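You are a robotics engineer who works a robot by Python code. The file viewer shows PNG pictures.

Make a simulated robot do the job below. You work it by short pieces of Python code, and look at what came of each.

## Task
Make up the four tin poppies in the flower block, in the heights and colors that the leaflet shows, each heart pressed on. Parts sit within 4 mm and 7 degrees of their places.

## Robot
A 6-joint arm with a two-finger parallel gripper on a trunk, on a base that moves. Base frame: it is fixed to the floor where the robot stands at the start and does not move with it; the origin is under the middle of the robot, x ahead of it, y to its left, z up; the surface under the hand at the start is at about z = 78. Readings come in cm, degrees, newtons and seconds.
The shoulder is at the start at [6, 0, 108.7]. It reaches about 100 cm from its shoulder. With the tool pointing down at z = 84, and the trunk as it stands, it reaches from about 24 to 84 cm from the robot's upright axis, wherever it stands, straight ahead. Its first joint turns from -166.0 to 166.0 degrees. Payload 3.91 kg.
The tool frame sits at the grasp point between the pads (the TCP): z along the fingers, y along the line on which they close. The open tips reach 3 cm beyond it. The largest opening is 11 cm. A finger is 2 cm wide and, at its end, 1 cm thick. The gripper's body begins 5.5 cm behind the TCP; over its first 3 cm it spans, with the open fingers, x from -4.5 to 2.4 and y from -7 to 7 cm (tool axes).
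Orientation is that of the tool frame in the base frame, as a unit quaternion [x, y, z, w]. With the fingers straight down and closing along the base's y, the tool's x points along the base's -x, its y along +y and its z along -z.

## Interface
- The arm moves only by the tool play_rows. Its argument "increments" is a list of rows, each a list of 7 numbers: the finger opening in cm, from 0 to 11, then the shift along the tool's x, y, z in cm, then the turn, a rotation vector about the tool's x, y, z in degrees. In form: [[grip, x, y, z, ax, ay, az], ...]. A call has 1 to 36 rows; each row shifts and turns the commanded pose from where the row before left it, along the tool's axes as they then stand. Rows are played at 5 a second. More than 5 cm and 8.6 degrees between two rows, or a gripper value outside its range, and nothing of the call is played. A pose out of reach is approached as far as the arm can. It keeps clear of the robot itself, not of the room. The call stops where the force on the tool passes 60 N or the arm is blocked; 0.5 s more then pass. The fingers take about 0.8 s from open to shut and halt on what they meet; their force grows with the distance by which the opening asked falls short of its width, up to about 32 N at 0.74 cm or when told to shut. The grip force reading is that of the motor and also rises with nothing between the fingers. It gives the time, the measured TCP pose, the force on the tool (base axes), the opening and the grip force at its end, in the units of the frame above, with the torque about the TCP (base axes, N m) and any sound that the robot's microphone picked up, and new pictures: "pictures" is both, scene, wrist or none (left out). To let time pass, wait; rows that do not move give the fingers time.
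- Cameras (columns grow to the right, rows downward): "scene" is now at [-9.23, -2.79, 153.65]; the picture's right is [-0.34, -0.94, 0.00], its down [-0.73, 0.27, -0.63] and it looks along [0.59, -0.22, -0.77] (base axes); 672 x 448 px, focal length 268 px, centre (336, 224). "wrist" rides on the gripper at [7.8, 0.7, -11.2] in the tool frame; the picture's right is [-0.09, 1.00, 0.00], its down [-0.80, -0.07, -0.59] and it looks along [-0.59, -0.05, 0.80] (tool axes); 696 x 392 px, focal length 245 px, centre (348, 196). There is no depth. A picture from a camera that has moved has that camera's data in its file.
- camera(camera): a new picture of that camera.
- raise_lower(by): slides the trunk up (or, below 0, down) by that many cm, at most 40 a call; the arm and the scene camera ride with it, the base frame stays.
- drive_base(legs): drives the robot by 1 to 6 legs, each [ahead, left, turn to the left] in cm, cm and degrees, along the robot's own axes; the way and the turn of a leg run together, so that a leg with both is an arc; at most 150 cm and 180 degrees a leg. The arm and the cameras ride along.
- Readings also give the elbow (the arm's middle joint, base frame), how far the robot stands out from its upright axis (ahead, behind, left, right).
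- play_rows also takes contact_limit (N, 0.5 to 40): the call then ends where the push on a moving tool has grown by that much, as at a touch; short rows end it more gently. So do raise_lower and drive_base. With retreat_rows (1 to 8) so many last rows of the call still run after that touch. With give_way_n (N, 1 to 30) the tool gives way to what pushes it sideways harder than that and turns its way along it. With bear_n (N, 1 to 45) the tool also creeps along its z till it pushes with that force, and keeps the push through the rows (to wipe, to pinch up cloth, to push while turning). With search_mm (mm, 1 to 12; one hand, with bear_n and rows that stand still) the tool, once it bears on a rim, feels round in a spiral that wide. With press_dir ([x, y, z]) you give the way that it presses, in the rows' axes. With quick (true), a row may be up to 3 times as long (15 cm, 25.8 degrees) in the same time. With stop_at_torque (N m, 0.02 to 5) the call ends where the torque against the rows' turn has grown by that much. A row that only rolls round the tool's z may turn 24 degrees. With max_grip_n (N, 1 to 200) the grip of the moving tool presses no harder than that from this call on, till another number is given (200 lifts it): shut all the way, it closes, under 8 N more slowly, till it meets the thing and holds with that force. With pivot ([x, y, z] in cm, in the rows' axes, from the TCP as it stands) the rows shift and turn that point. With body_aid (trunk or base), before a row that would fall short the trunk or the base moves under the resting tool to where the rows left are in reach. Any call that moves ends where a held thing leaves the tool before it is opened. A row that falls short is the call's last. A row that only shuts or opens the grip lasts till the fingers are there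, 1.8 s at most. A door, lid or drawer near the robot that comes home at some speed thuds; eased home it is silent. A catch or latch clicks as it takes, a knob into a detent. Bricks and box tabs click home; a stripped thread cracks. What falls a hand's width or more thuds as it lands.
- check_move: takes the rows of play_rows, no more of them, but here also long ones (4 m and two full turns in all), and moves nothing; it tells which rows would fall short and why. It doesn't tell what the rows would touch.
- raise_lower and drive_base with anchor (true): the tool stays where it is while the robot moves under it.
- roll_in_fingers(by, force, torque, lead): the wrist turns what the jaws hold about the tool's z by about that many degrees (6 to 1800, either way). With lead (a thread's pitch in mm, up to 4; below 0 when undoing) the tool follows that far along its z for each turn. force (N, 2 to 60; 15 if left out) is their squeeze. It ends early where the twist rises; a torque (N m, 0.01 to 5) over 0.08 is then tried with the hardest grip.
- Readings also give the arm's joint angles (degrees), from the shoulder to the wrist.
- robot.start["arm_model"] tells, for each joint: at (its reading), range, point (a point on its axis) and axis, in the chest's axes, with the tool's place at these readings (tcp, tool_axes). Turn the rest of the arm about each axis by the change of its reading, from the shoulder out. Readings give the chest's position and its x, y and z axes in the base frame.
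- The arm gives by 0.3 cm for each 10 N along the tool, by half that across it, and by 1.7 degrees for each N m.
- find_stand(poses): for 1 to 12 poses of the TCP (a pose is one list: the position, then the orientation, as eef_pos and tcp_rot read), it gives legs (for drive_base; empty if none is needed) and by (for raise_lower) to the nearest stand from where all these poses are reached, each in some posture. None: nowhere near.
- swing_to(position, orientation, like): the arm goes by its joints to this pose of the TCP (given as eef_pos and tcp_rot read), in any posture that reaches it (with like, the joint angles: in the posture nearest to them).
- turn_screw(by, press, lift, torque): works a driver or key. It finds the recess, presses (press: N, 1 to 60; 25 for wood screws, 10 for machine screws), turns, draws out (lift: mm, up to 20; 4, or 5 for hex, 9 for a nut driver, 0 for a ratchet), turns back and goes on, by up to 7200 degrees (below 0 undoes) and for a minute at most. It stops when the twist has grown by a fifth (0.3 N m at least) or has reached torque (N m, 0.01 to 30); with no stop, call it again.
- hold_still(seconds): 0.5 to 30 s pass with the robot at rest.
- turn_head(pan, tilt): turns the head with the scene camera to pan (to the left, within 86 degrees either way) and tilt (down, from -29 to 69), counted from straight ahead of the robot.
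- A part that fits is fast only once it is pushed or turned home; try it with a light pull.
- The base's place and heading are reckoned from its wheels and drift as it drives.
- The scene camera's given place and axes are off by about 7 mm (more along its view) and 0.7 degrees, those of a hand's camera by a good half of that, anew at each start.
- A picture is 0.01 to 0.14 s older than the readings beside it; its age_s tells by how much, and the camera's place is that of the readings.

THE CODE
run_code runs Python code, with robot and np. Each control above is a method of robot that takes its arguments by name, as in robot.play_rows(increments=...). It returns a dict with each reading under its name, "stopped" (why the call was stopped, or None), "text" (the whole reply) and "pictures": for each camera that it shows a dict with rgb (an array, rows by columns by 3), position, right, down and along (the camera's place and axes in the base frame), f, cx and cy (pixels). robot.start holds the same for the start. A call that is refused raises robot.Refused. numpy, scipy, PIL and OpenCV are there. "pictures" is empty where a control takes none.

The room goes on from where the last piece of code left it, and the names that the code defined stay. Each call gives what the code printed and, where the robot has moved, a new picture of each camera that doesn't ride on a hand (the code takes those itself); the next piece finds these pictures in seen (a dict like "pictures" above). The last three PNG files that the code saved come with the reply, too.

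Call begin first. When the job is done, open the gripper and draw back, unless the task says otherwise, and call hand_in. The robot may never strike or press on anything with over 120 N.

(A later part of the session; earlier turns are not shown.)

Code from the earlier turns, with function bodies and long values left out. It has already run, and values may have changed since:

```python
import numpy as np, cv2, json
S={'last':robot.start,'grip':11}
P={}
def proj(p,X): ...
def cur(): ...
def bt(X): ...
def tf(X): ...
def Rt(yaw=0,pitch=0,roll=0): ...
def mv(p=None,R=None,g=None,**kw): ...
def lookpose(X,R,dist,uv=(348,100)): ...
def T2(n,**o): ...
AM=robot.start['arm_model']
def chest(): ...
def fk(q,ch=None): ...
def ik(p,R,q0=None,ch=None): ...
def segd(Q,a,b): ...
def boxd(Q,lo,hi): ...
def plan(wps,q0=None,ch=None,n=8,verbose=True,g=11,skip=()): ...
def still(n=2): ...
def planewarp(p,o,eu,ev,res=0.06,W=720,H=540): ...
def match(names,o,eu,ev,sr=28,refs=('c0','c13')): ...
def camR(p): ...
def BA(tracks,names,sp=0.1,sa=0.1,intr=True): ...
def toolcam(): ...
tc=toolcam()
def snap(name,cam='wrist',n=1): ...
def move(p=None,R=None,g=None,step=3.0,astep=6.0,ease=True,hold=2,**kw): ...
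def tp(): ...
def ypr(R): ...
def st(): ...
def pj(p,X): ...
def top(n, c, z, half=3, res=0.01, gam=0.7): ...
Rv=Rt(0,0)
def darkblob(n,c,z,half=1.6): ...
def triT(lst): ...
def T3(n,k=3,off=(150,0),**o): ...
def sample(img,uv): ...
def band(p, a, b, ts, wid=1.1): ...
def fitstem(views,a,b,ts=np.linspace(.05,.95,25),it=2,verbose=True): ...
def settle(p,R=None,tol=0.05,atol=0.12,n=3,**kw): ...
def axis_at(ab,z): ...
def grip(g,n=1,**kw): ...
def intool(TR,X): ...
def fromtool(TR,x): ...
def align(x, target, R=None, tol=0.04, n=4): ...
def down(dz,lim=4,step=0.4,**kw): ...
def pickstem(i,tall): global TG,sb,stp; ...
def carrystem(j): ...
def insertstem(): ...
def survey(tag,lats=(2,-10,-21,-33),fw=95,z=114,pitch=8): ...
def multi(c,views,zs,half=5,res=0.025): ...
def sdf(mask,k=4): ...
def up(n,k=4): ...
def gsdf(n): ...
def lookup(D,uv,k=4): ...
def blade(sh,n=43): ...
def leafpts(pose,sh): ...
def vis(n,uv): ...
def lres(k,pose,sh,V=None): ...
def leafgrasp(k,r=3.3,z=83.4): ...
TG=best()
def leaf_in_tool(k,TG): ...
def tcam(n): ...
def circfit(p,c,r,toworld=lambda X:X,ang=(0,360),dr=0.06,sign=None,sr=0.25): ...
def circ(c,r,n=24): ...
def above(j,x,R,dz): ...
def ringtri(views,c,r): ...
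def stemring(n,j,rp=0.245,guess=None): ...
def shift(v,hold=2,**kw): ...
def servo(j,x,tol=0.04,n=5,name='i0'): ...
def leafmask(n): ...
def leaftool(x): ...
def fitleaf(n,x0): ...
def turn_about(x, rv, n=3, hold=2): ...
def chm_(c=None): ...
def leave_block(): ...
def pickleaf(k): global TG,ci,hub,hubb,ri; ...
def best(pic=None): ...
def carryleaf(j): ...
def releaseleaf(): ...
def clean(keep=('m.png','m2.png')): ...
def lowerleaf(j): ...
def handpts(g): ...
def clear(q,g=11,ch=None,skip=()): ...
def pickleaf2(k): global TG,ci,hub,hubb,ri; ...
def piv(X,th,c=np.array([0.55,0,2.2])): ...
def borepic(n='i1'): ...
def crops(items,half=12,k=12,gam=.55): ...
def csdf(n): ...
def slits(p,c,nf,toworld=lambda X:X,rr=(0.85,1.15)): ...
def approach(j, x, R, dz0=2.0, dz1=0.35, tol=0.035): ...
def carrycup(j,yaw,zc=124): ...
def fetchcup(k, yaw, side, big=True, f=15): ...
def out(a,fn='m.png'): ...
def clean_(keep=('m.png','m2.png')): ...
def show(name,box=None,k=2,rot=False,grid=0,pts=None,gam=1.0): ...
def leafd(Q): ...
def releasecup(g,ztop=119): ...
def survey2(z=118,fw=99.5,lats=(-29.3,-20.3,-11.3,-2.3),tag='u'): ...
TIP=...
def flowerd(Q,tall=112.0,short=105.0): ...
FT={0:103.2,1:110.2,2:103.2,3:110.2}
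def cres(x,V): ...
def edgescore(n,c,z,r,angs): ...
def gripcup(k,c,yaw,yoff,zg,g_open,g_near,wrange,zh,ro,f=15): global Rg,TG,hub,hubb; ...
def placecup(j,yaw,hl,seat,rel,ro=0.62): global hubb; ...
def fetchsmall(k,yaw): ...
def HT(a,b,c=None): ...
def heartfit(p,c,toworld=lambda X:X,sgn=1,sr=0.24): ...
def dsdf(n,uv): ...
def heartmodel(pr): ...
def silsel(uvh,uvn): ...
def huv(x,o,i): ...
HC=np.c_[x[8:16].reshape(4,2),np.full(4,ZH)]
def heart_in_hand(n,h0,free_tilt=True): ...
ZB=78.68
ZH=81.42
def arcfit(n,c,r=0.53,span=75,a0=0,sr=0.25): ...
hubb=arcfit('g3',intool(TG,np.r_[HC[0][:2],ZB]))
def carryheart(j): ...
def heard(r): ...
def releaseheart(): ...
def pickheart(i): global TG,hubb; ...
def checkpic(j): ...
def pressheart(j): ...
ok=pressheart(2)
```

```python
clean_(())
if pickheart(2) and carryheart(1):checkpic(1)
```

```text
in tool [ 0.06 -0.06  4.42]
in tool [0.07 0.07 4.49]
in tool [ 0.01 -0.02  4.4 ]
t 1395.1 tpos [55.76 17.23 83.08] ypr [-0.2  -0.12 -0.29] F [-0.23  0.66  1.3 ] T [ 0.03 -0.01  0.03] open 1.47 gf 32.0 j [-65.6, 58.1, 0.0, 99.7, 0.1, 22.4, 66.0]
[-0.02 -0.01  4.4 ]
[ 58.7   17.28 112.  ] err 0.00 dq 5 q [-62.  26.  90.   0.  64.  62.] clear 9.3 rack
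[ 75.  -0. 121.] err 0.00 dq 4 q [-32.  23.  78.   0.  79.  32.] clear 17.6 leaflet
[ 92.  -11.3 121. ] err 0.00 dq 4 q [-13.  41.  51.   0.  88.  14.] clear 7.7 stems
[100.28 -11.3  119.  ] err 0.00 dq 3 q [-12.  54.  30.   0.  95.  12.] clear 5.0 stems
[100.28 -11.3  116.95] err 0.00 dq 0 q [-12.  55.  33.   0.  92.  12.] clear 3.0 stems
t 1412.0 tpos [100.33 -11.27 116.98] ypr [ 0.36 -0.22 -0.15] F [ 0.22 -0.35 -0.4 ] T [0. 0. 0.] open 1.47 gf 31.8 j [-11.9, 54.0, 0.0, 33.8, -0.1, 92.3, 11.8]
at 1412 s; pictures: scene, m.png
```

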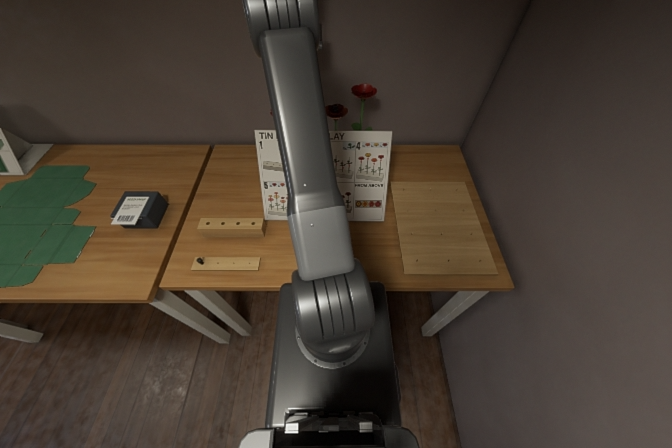

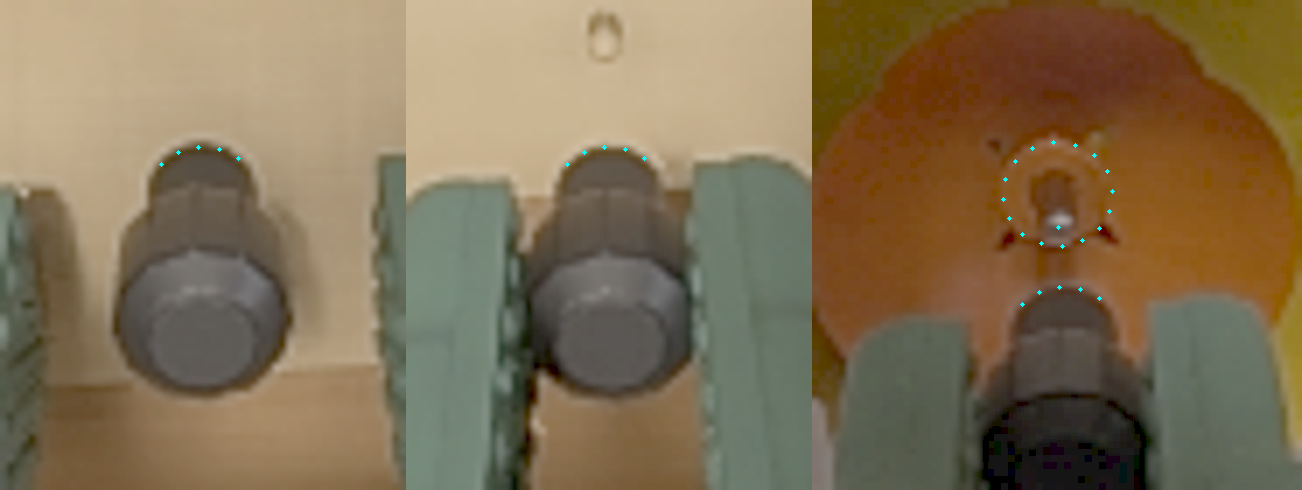

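```python
clean_(());TIP[1][1]-=0.02
ok=pressheart(1);print(ok)
if ok:releaseheart();FT[1]=112
```

```text
approach 5 [-0.04 -0.02 -0.36]
STOPPED: stopped in row 25: the force on the tool changed by as much as was asked; the commanded pose now lies on the row's line, as far along as the tool got
t 1421.7 tpos [100.32 -11.25 113.58] ypr [ 0.37 -0.28 -0.19] F [0.22 0.29 0.3 ] T [ 0.    0.   -0.02] open 1.47 gf 32.1 j [-11.9, 54.9, 0.0, 37.6, -0.1, 87.7, 11.8]
[100.32 -11.27 109.17] ['heard: snap']
STOPPED: stopped in row 10: the force on the tool changed by as much as was asked; the commanded pose now lies on the row's line, as far along as the tool got
[100.36 -11.27 109.22] ['heard: snap']
[100.26 -11.32 109.58]
STOPPED: stopped in row 16: the force on the tool changed by as much as was asked; the commanded pose now lies on the row's line, as far along as the tool got
t 1431.1 tpos [100.33 -11.07 113.62] ypr [ 0.47 -0.19 -0.3 ] F [0.34 0.54 0.7 ] T [-0.08 -0.05  0.02] open 1.47 gf 32.6 j [-12.1, 54.8, 0.0, 37.7, -0.2, 87.6, 11.9]
[100.33 -11.11 109.21] ['heard: snap']
True
t 1436.4 tpos [100.35 -11.24 119.49] ypr [ 0.41 -0.28  0.23] F [ 0.41  0.35 -0.8 ] T [ 0.03 -0.01 -0.02] open 2.25 gf 0.0 j [-11.8, 53.6, 0.0, 30.5, 0.3, 96.0, 11.7]
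at 1436 s; pictures: scene, m.png, m2.png
```

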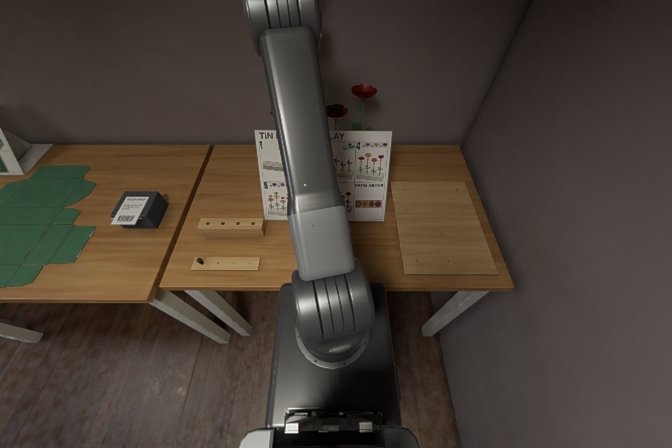

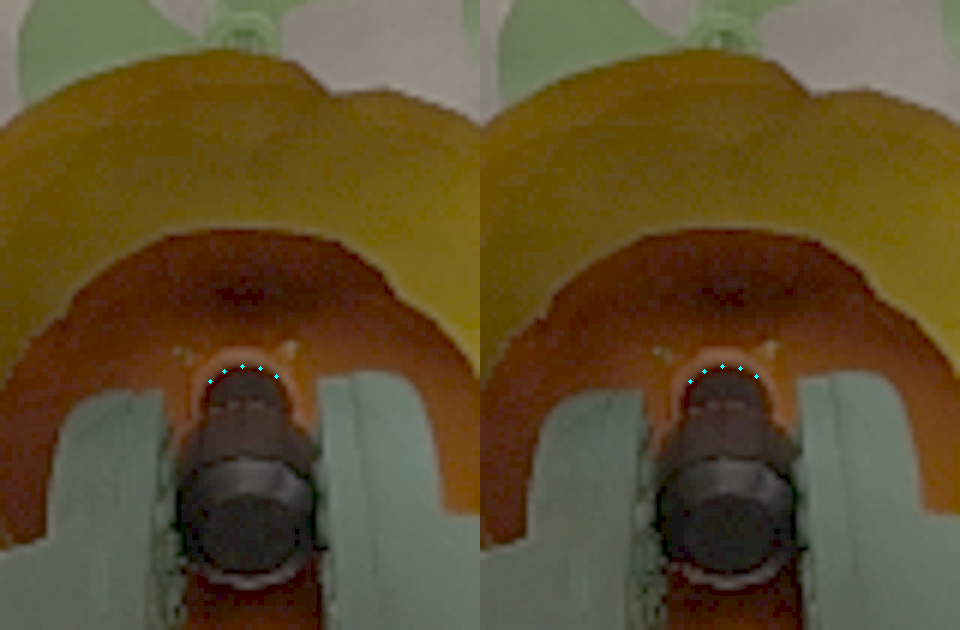

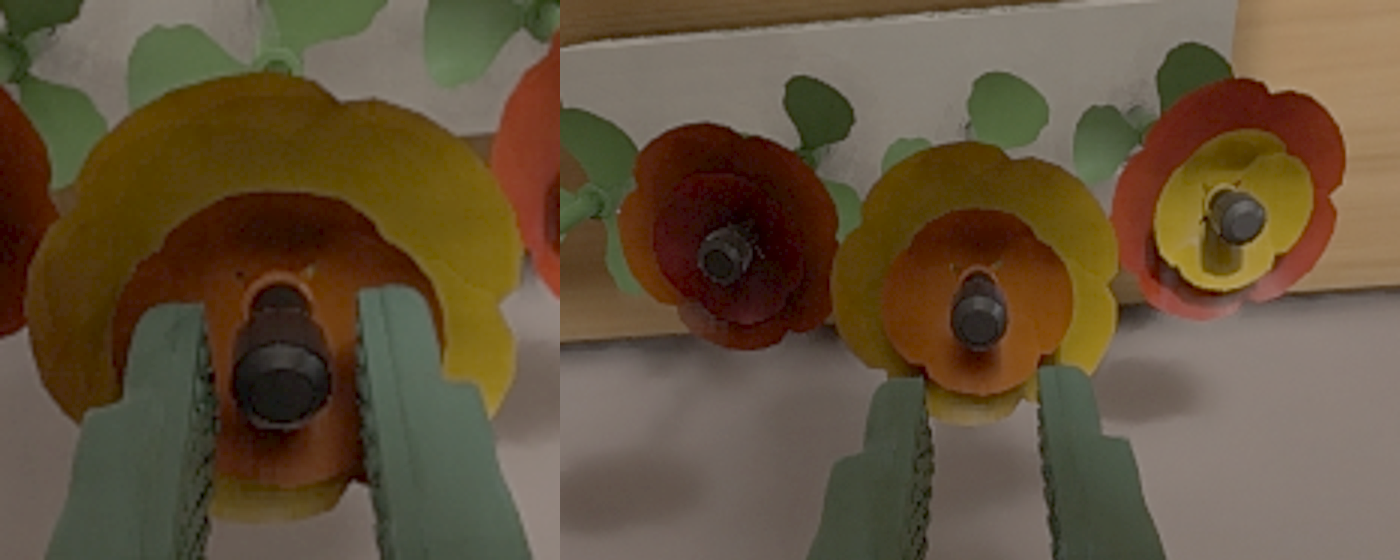

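```python
clean_(())
ok=pickheart(3)
print('pick',ok)
if ok:
    ok2=carryheart(3)
    print('carry',ok2)
    if ok2: checkpic(3)
print(tp())
```

```text
in tool [ 0.09 -0.08  4.54]
in tool [0.04 0.05 4.42]
t 1454.7 tpos [55.76 22.13 83.12] ypr [ 0.34  0.04 -0.35] F [ 0.04 -0.41  0.2 ] T [0.04 0.01 0.  ] open 1.45 gf 32.3 j [-68.1, 59.8, 0.0, 92.4, -0.3, 28.0, 68.3]
[ 0.03 -0.01  4.44]
pick True
[ 58.75  22.29 112.  ] err 0.00 dq 5 q [-65.  31.  83.   0.  66.  65.] clear 9.1 rack
[ 75.  -0. 121.] err 0.00 dq 4 q [-32.  23.  79.   0.  79.  32.] clear 17.6 leaflet
[ 92.   -29.32 121.  ] err 0.00 dq 6 q [ 4. 41. 51.  0. 88. -4.] clear 7.6 stems
[100.19 -29.32 119.  ] err 0.00 dq 3 q [ 4. 55. 30.  0. 96. -3.] clear 5.0 stems
[100.19 -29.32 116.96] err 0.00 dq 0 q [ 4. 55. 33.  0. 93. -3.] clear 3.0 stems
t 1473.1 tpos [100.2  -29.28 116.92] ypr [-0.23  0.19  0.21] F [-0.16  0.16 -0.7 ] T [-0.01  0.03 -0.03] open 1.45 gf 32.0 j [3.3, 54.0, 0.0, 33.9, 0.2, 91.8, -2.8]
carry True
[100.2  -29.28 116.92]
at 1473 s; pictures: scene, m.png
```

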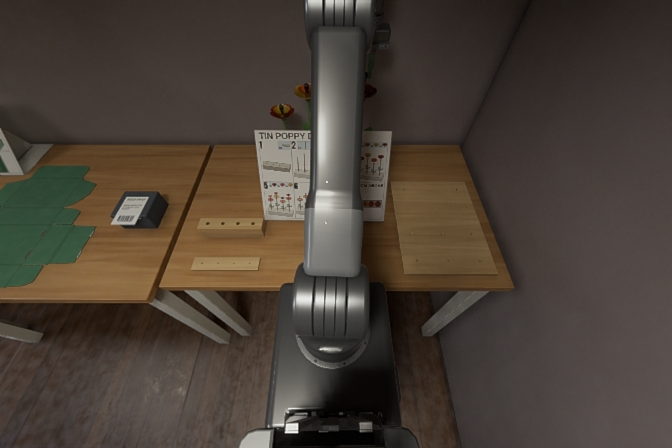

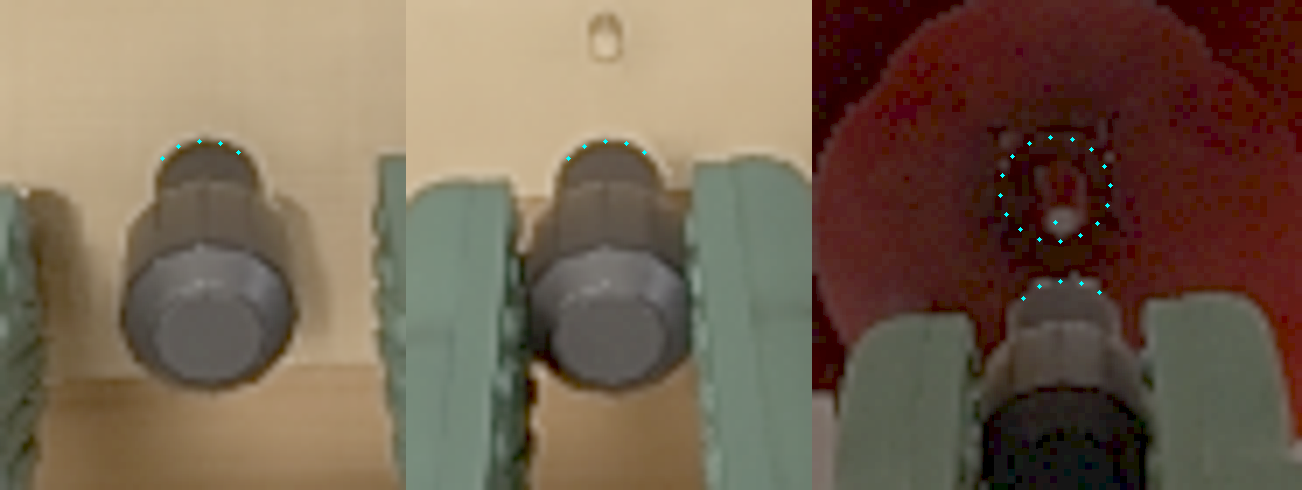

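```python
snap('i0',n=8)
j=3
q_=pj(P['i0'],np.vstack([TIP[j],circ(TIP[j]-[0,0,0.87],0.63,16)]))
print(q_[0])
q2=np.vstack([proj(tc,circ(hubb,0.53,16)[[0,1,2,14,15]]),q_])
out(np.hstack([show('i0',box=(332,120,372,165),k=14,gam=.4,pts=q2),show('i0',box=(332,120,372,165),k=14,gam=.4)]))
for d in ([0,0,0],[0.1,0,0],[0,0.1,0]):
    print(d,pj(P['i0'],np.array([TIP[j]+d])))
```

```text
[349.76 141.72]
[0, 0, 0] [[349.76 141.72]]
[0.1, 0, 0] [[349.87 142.92]]
[0, 0.1, 0] [[351.05 141.61]]
at 1473 s; pictures: m.png
```

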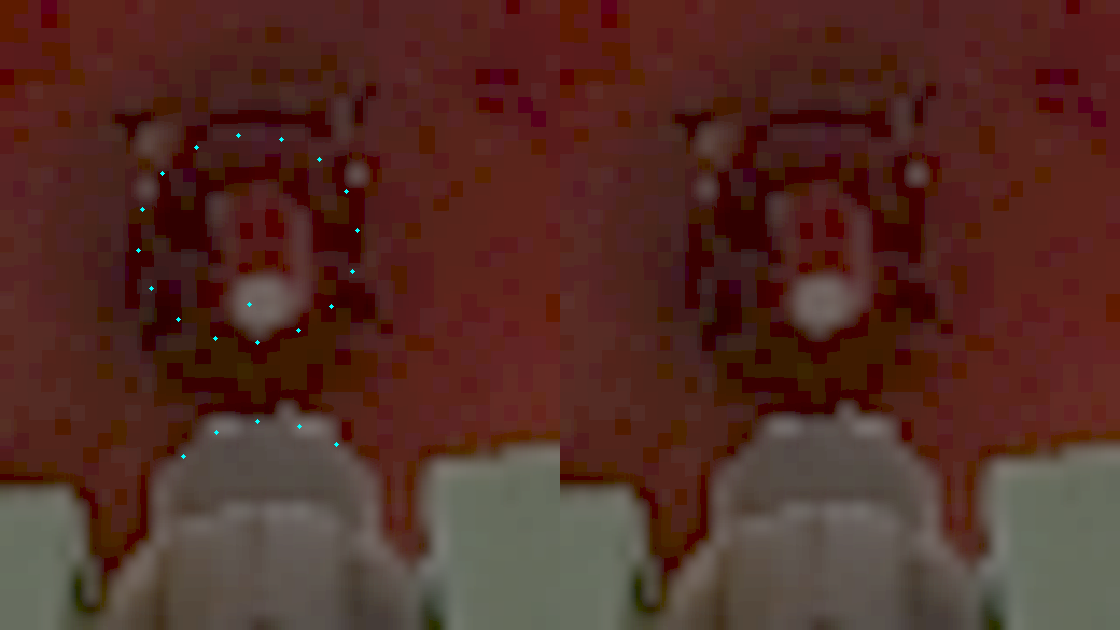

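```python
TIP[3]=TIP[3]+np.array([-0.01,0.04,0])
clean_(())
ok=pressheart(3)
print(ok)
```

```text
approach 6 [ 0.04 -0.   -0.31]
STOPPED: stopped in row 25: the force on the tool changed by as much as was asked; the commanded pose now lies on the row's line, as far along as the tool got
t 1483.3 tpos [100.09 -29.31 113.52] ypr [-0.32  0.18  0.11] F [-0.12 -0.89 -1.3 ] T [-0.03 -0.04  0.02] open 1.45 gf 32.4 j [3.3, 54.6, 0.0, 38.2, 0.1, 86.9, -2.7]
[100.07 -29.31 109.08] ['heard: snap']
STOPPED: stopped in row 11: the force on the tool changed by as much as was asked; the commanded pose now lies on the row's line, as far along as the tool got
[100.07 -29.3  109.14] ['heard: snap']
[100.01 -29.3  109.44]
STOPPED: stopped in row 14: the force on the tool changed by as much as was asked; the commanded pose now lies on the row's line, as far along as the tool got
t 1491.7 tpos [100.1  -29.42 113.53] ypr [-0.32  0.19  0.21] F [-0.8   0.78  0.1 ] T [ 0.02  0.01 -0.03] open 1.45 gf 32.3 j [3.4, 54.7, 0.0, 38.0, 0.2, 87.0, -2.8]
[100.09 -29.41 109.09] ['heard: snap']
True
at 1492 s; pictures: scene, m.png
```

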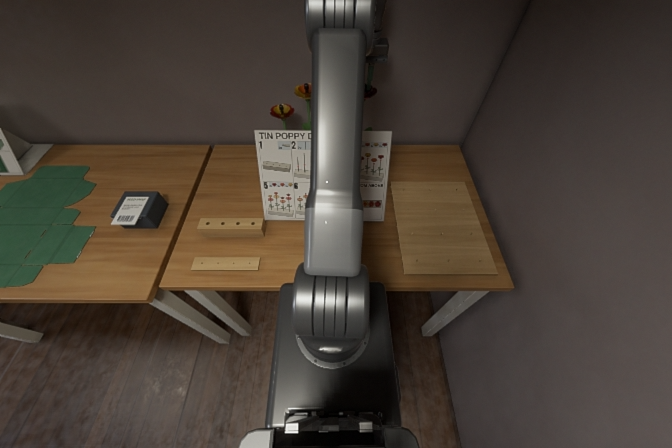

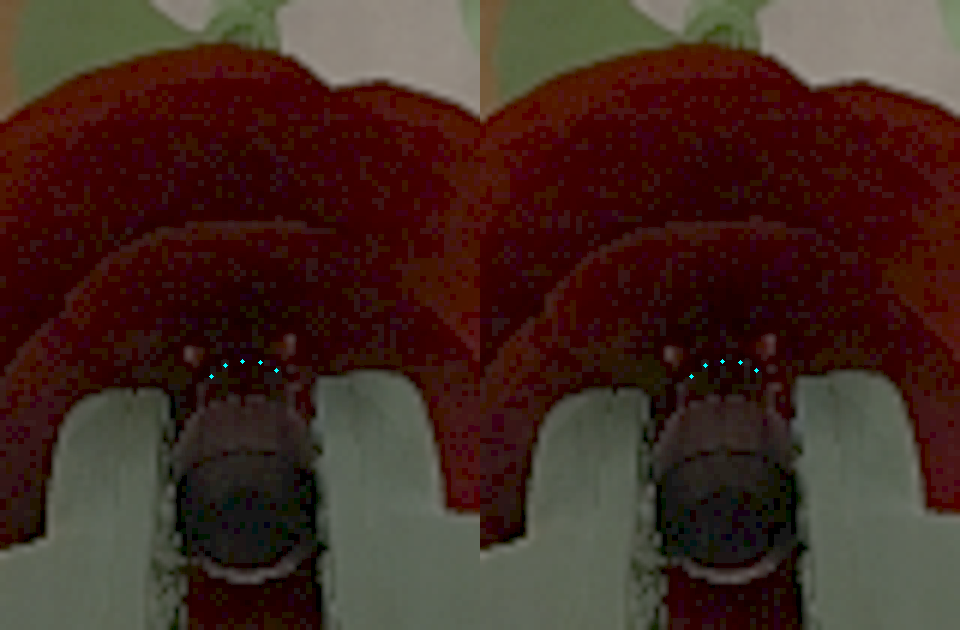

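```python
releaseheart(); FT[3]=112
```

```text
t 1496.8 tpos [100.1  -29.42 119.44] ypr [-0.22  0.08  0.21] F [ 0.26 -0.76 -1.1 ] T [0.03 0.02 0.  ] open 2.27 gf 0.2 j [3.4, 53.5, 0.0, 30.8, 0.2, 95.5, -2.9]
at 1497 s; pictures: scene, m2.png
```

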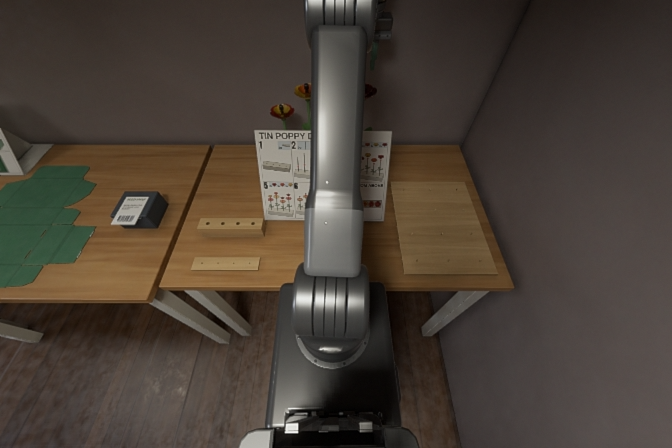

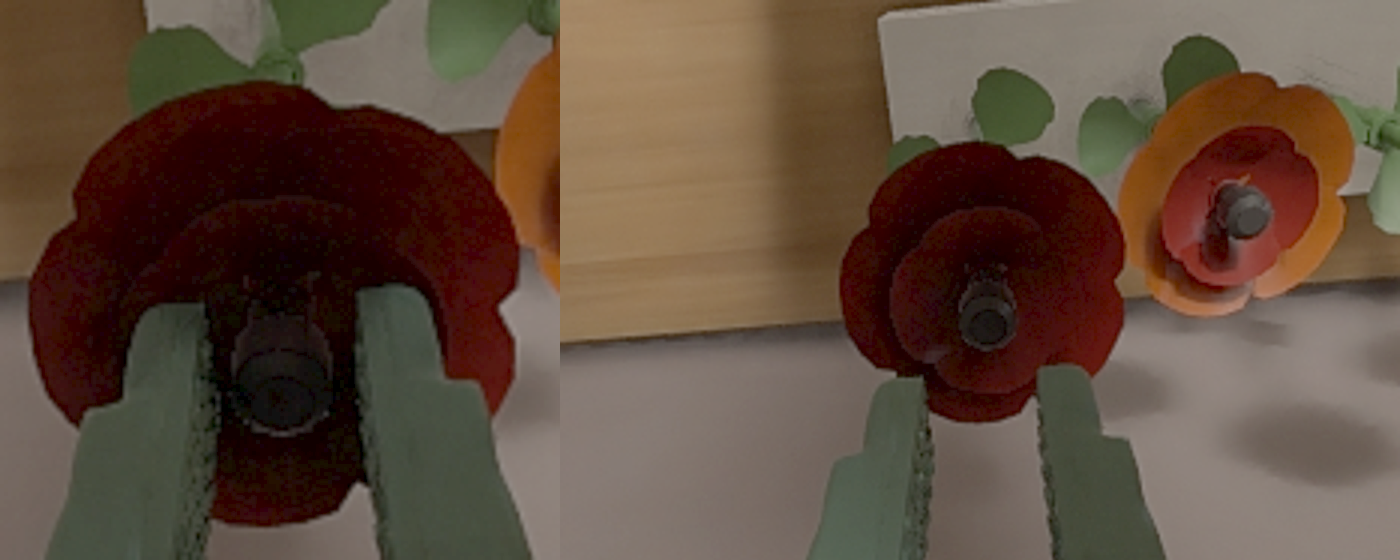

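```python
clean_(())
survey2(z=120)
st()
a=[show(f'u{i}',box=(150,0,550,260),k=2,gam=.6) for i in range(4)]
out(np.vstack([np.hstack(a[:2]),np.hstack(a[2:])]))
```

```text
t 1505.1 tpos [ 99.4   -2.36 120.17] ypr [-0.37 -0.09 -0.14] F [-0.69 -0.45  0.1 ] T [-0.02  0.02  0.01] open 11.0 gf 0.0 j [-19.3, 54.9, 0.0, 27.1, -0.1, 98.0, 19.9]
at 1505 s; pictures: scene, m.png
```

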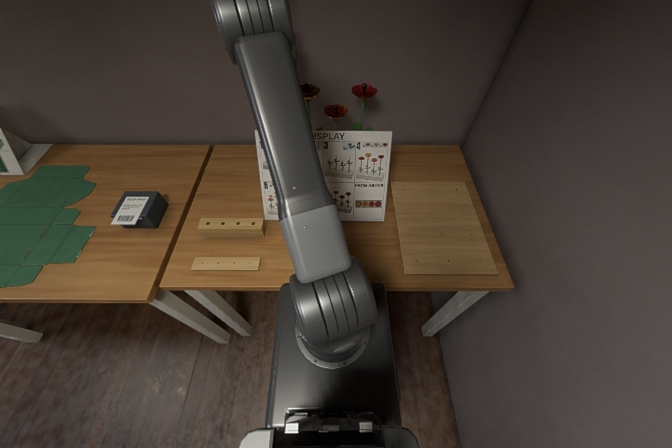

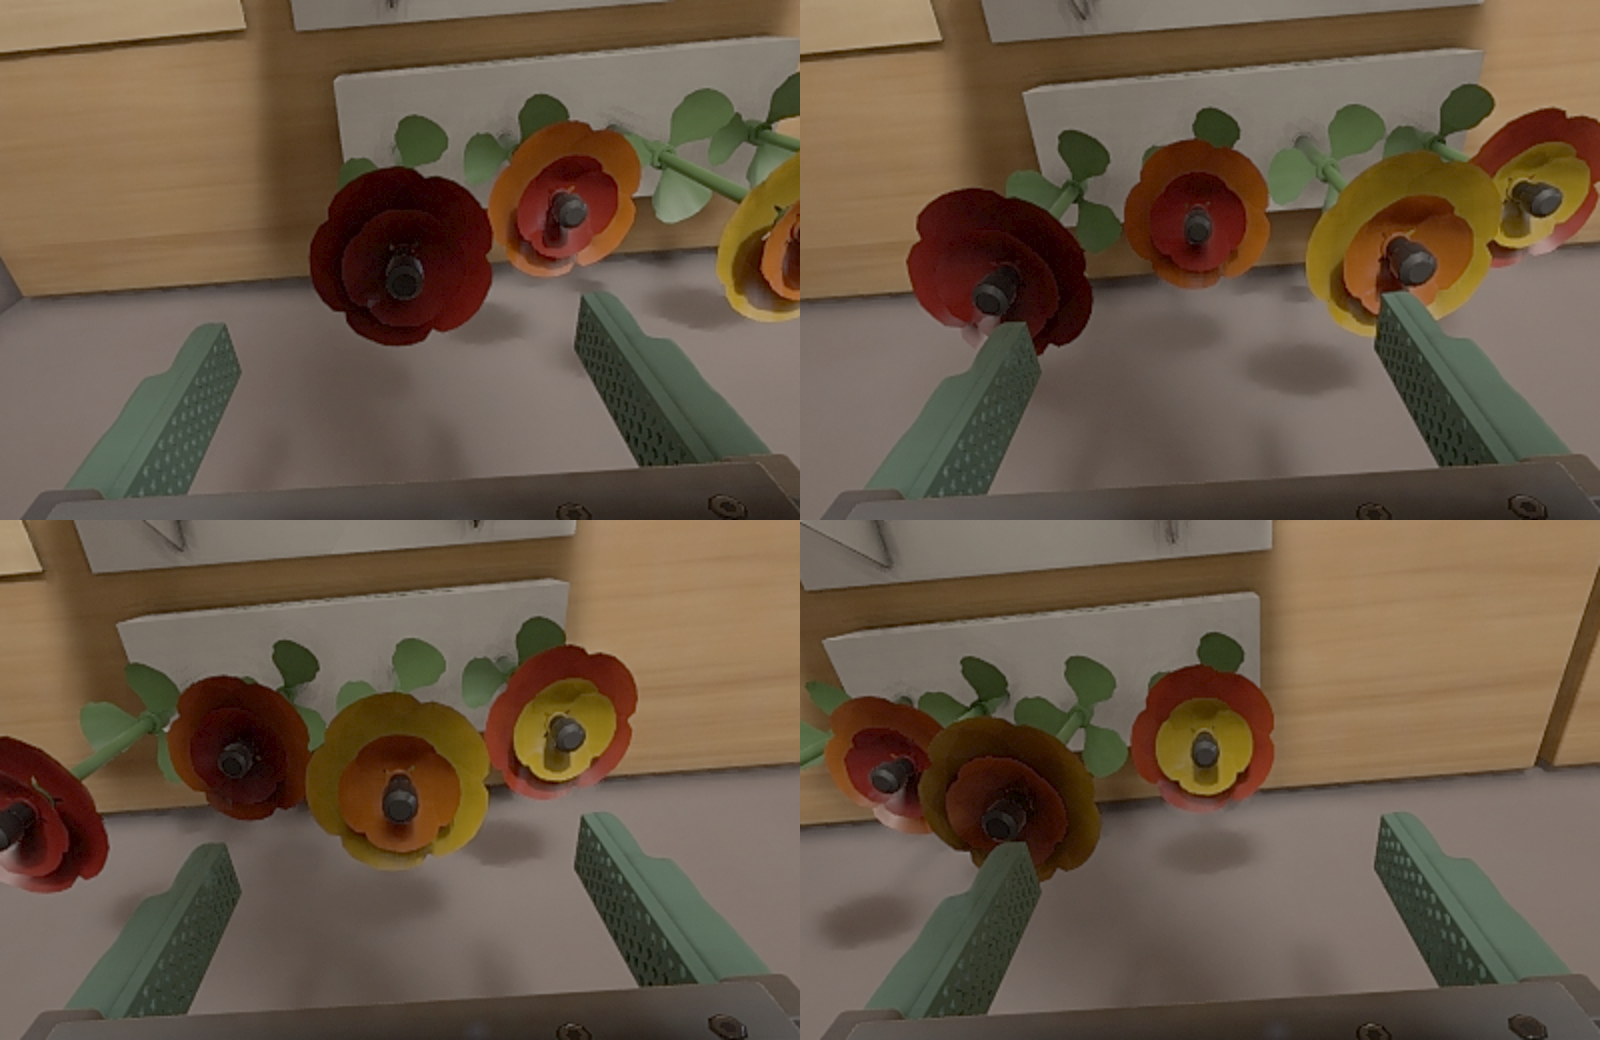

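```python
wps=[([92,-2.3,121],Rv),([75,8,121],Rv),([58,18,118],Rv)]
ok,_,cm=plan(wps,g=11,skip=('table',))
if ok:
    for w_ in wps: mv(*w_)
st()
from PIL import Image
ims=[robot.camera(camera='scene')['pictures']['scene']['rgb'].astype(float) for _ in range(6)]
im=np.mean(ims,0)
c=im[70:230,245:405]
c=(255*(c/255)**0.75).clip(0,255).astype(np.uint8)
Image.fromarray(c).resize((1120,1120),Image.LANCZOS).save('m.png')
print(list(P.keys()))
```

```text
[ 92.   -2.3 121. ] err 0.00 dq 3 q [-22.  43.  48.   0.  90.  22.] clear 5.3 stems
[ 75.   8. 121.] err 0.00 dq 4 q [-40.  27.  72.  -0.  81.  40.] clear 8.4 stems
[ 58.  18. 118.] err 0.00 dq 3 q [-63.  22.  85.  -0.  73.  64.] clear 18.9 leaflet
t 1512.5 tpos [ 58.07  17.83 117.92] ypr [0.13 0.08 0.11] F [-0.07  1.14 -0.8 ] T [ 0.03 -0.01 -0.02] open 11.0 gf 0.1 j [-63.2, 22.0, 0.0, 84.8, 0.0, 73.0, 63.3]
['s0', 'w0', 'w1', 'w2', 'l1', 'h35', 'h80', 'h-70', 'b1', 'b2', 'b3', 't1', 't2', 'l2', 'l3', 'hd', 't3', 'hd2', 'c0', 'c1', 'c2', 'c3', 'c4', 'c5', 'c6', 'c7', 'c8', 'c9', 'c10', 'c11', 'c12', 'c13', 'k1', 'k2', 'k3', 'k4', 'k5', 'r2', 'r3', 'r4', 'g0', 'g1', 'g2', 'g3', 'i0', 'i1', 'i2', 'u0', 'u1', 'u2', 'u3', 'v0', 'v1', 'v2', 'v3', 'v4', 'v5', 'v6', 'i3', 'hs', 'h2', 'h3', 'h4', 'h5']
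at 1513 s; pictures: scene, m.png
```

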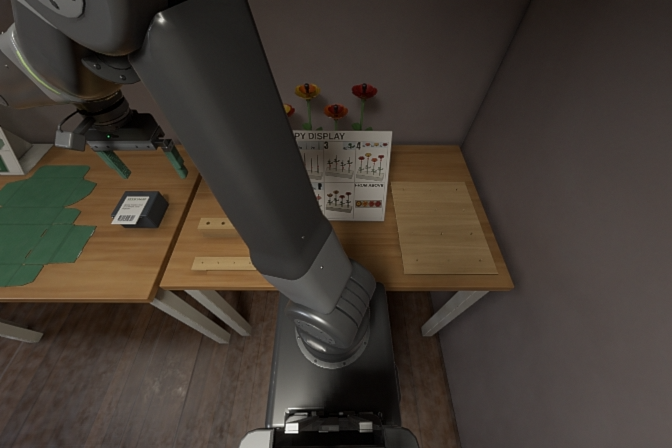

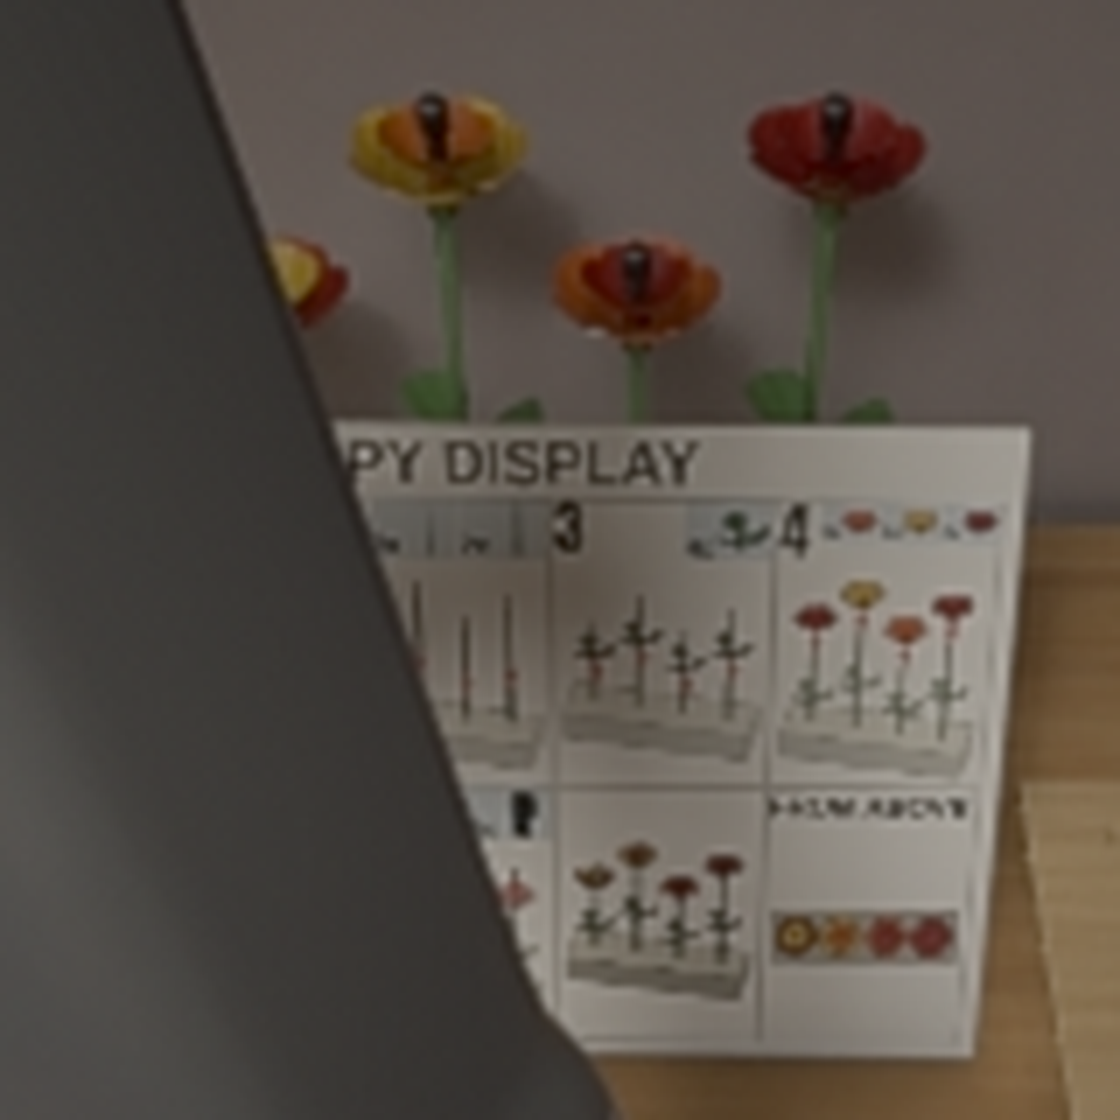

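```python
tiles=[]
for j,names in ((0,('u3','u2','u1')),(1,('u3','u2','u1')),(2,('u2','u1','u0')),(3,('u2','u1','u0'))):
    row=[]
    for n in names:
        # axis of the stem from tip up to +2.2
        ax_=np.array([TIP[j]+[0,0,dz] for dz in (0,0.7,1.4,2.1)])
        q=pj(P[n],ax_)
        cx,cy=q[2].round().astype(int)
        b=(max(cx-25,0),cy-22,max(cx-25,0)+50,cy+22)
        row.append(show(n,box=b,k=6,gam=.5,pts=q))
    tiles.append(np.hstack(row))
out(np.vstack(tiles))
out(show('l3',gam=.7,k=2),'m2.png')
```

```text
at 1513 s; pictures: m.png, m2.png
```

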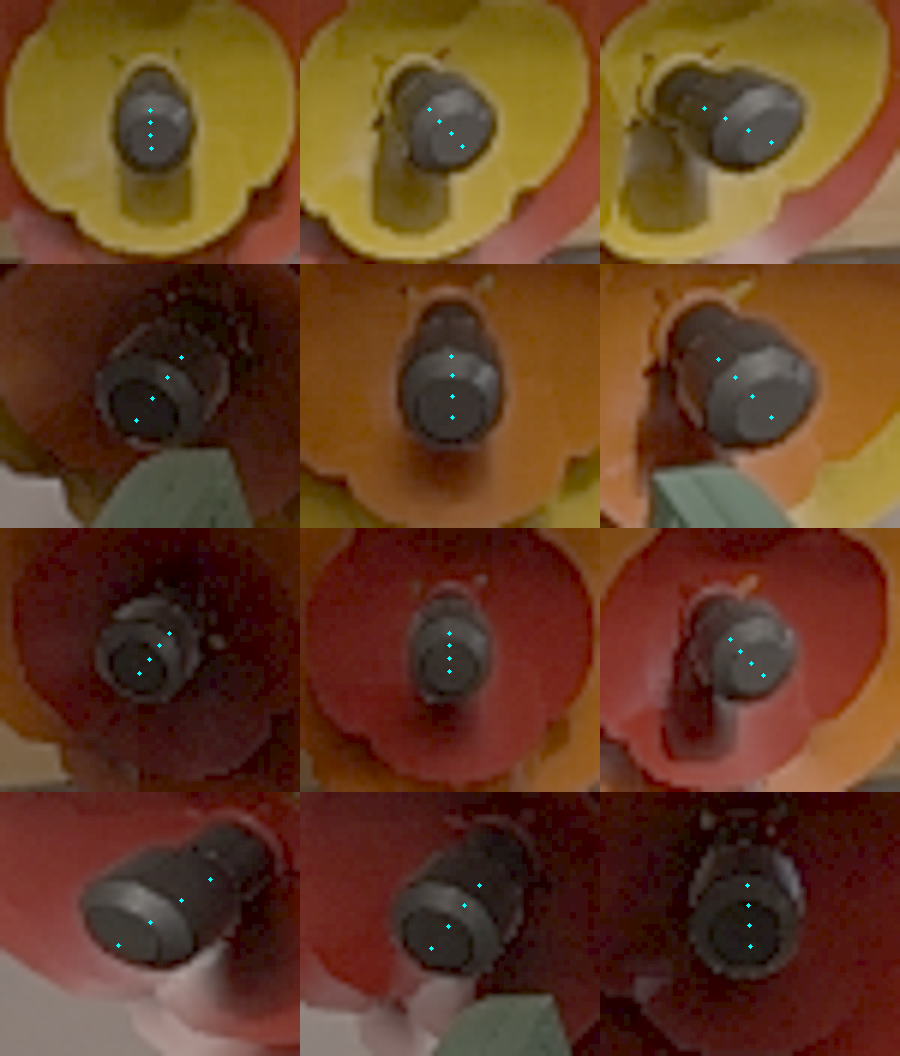

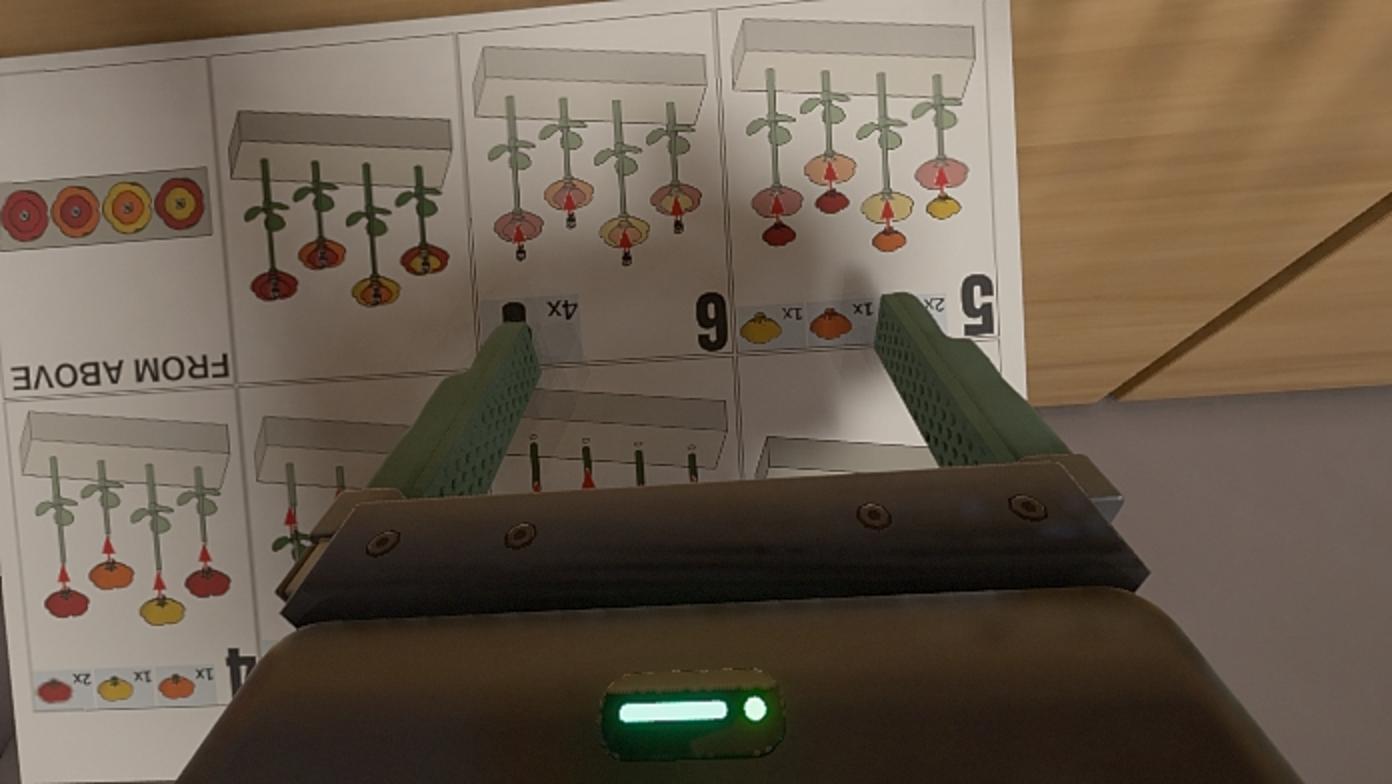

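Request:
hand_in()

```text
Handed in.
```

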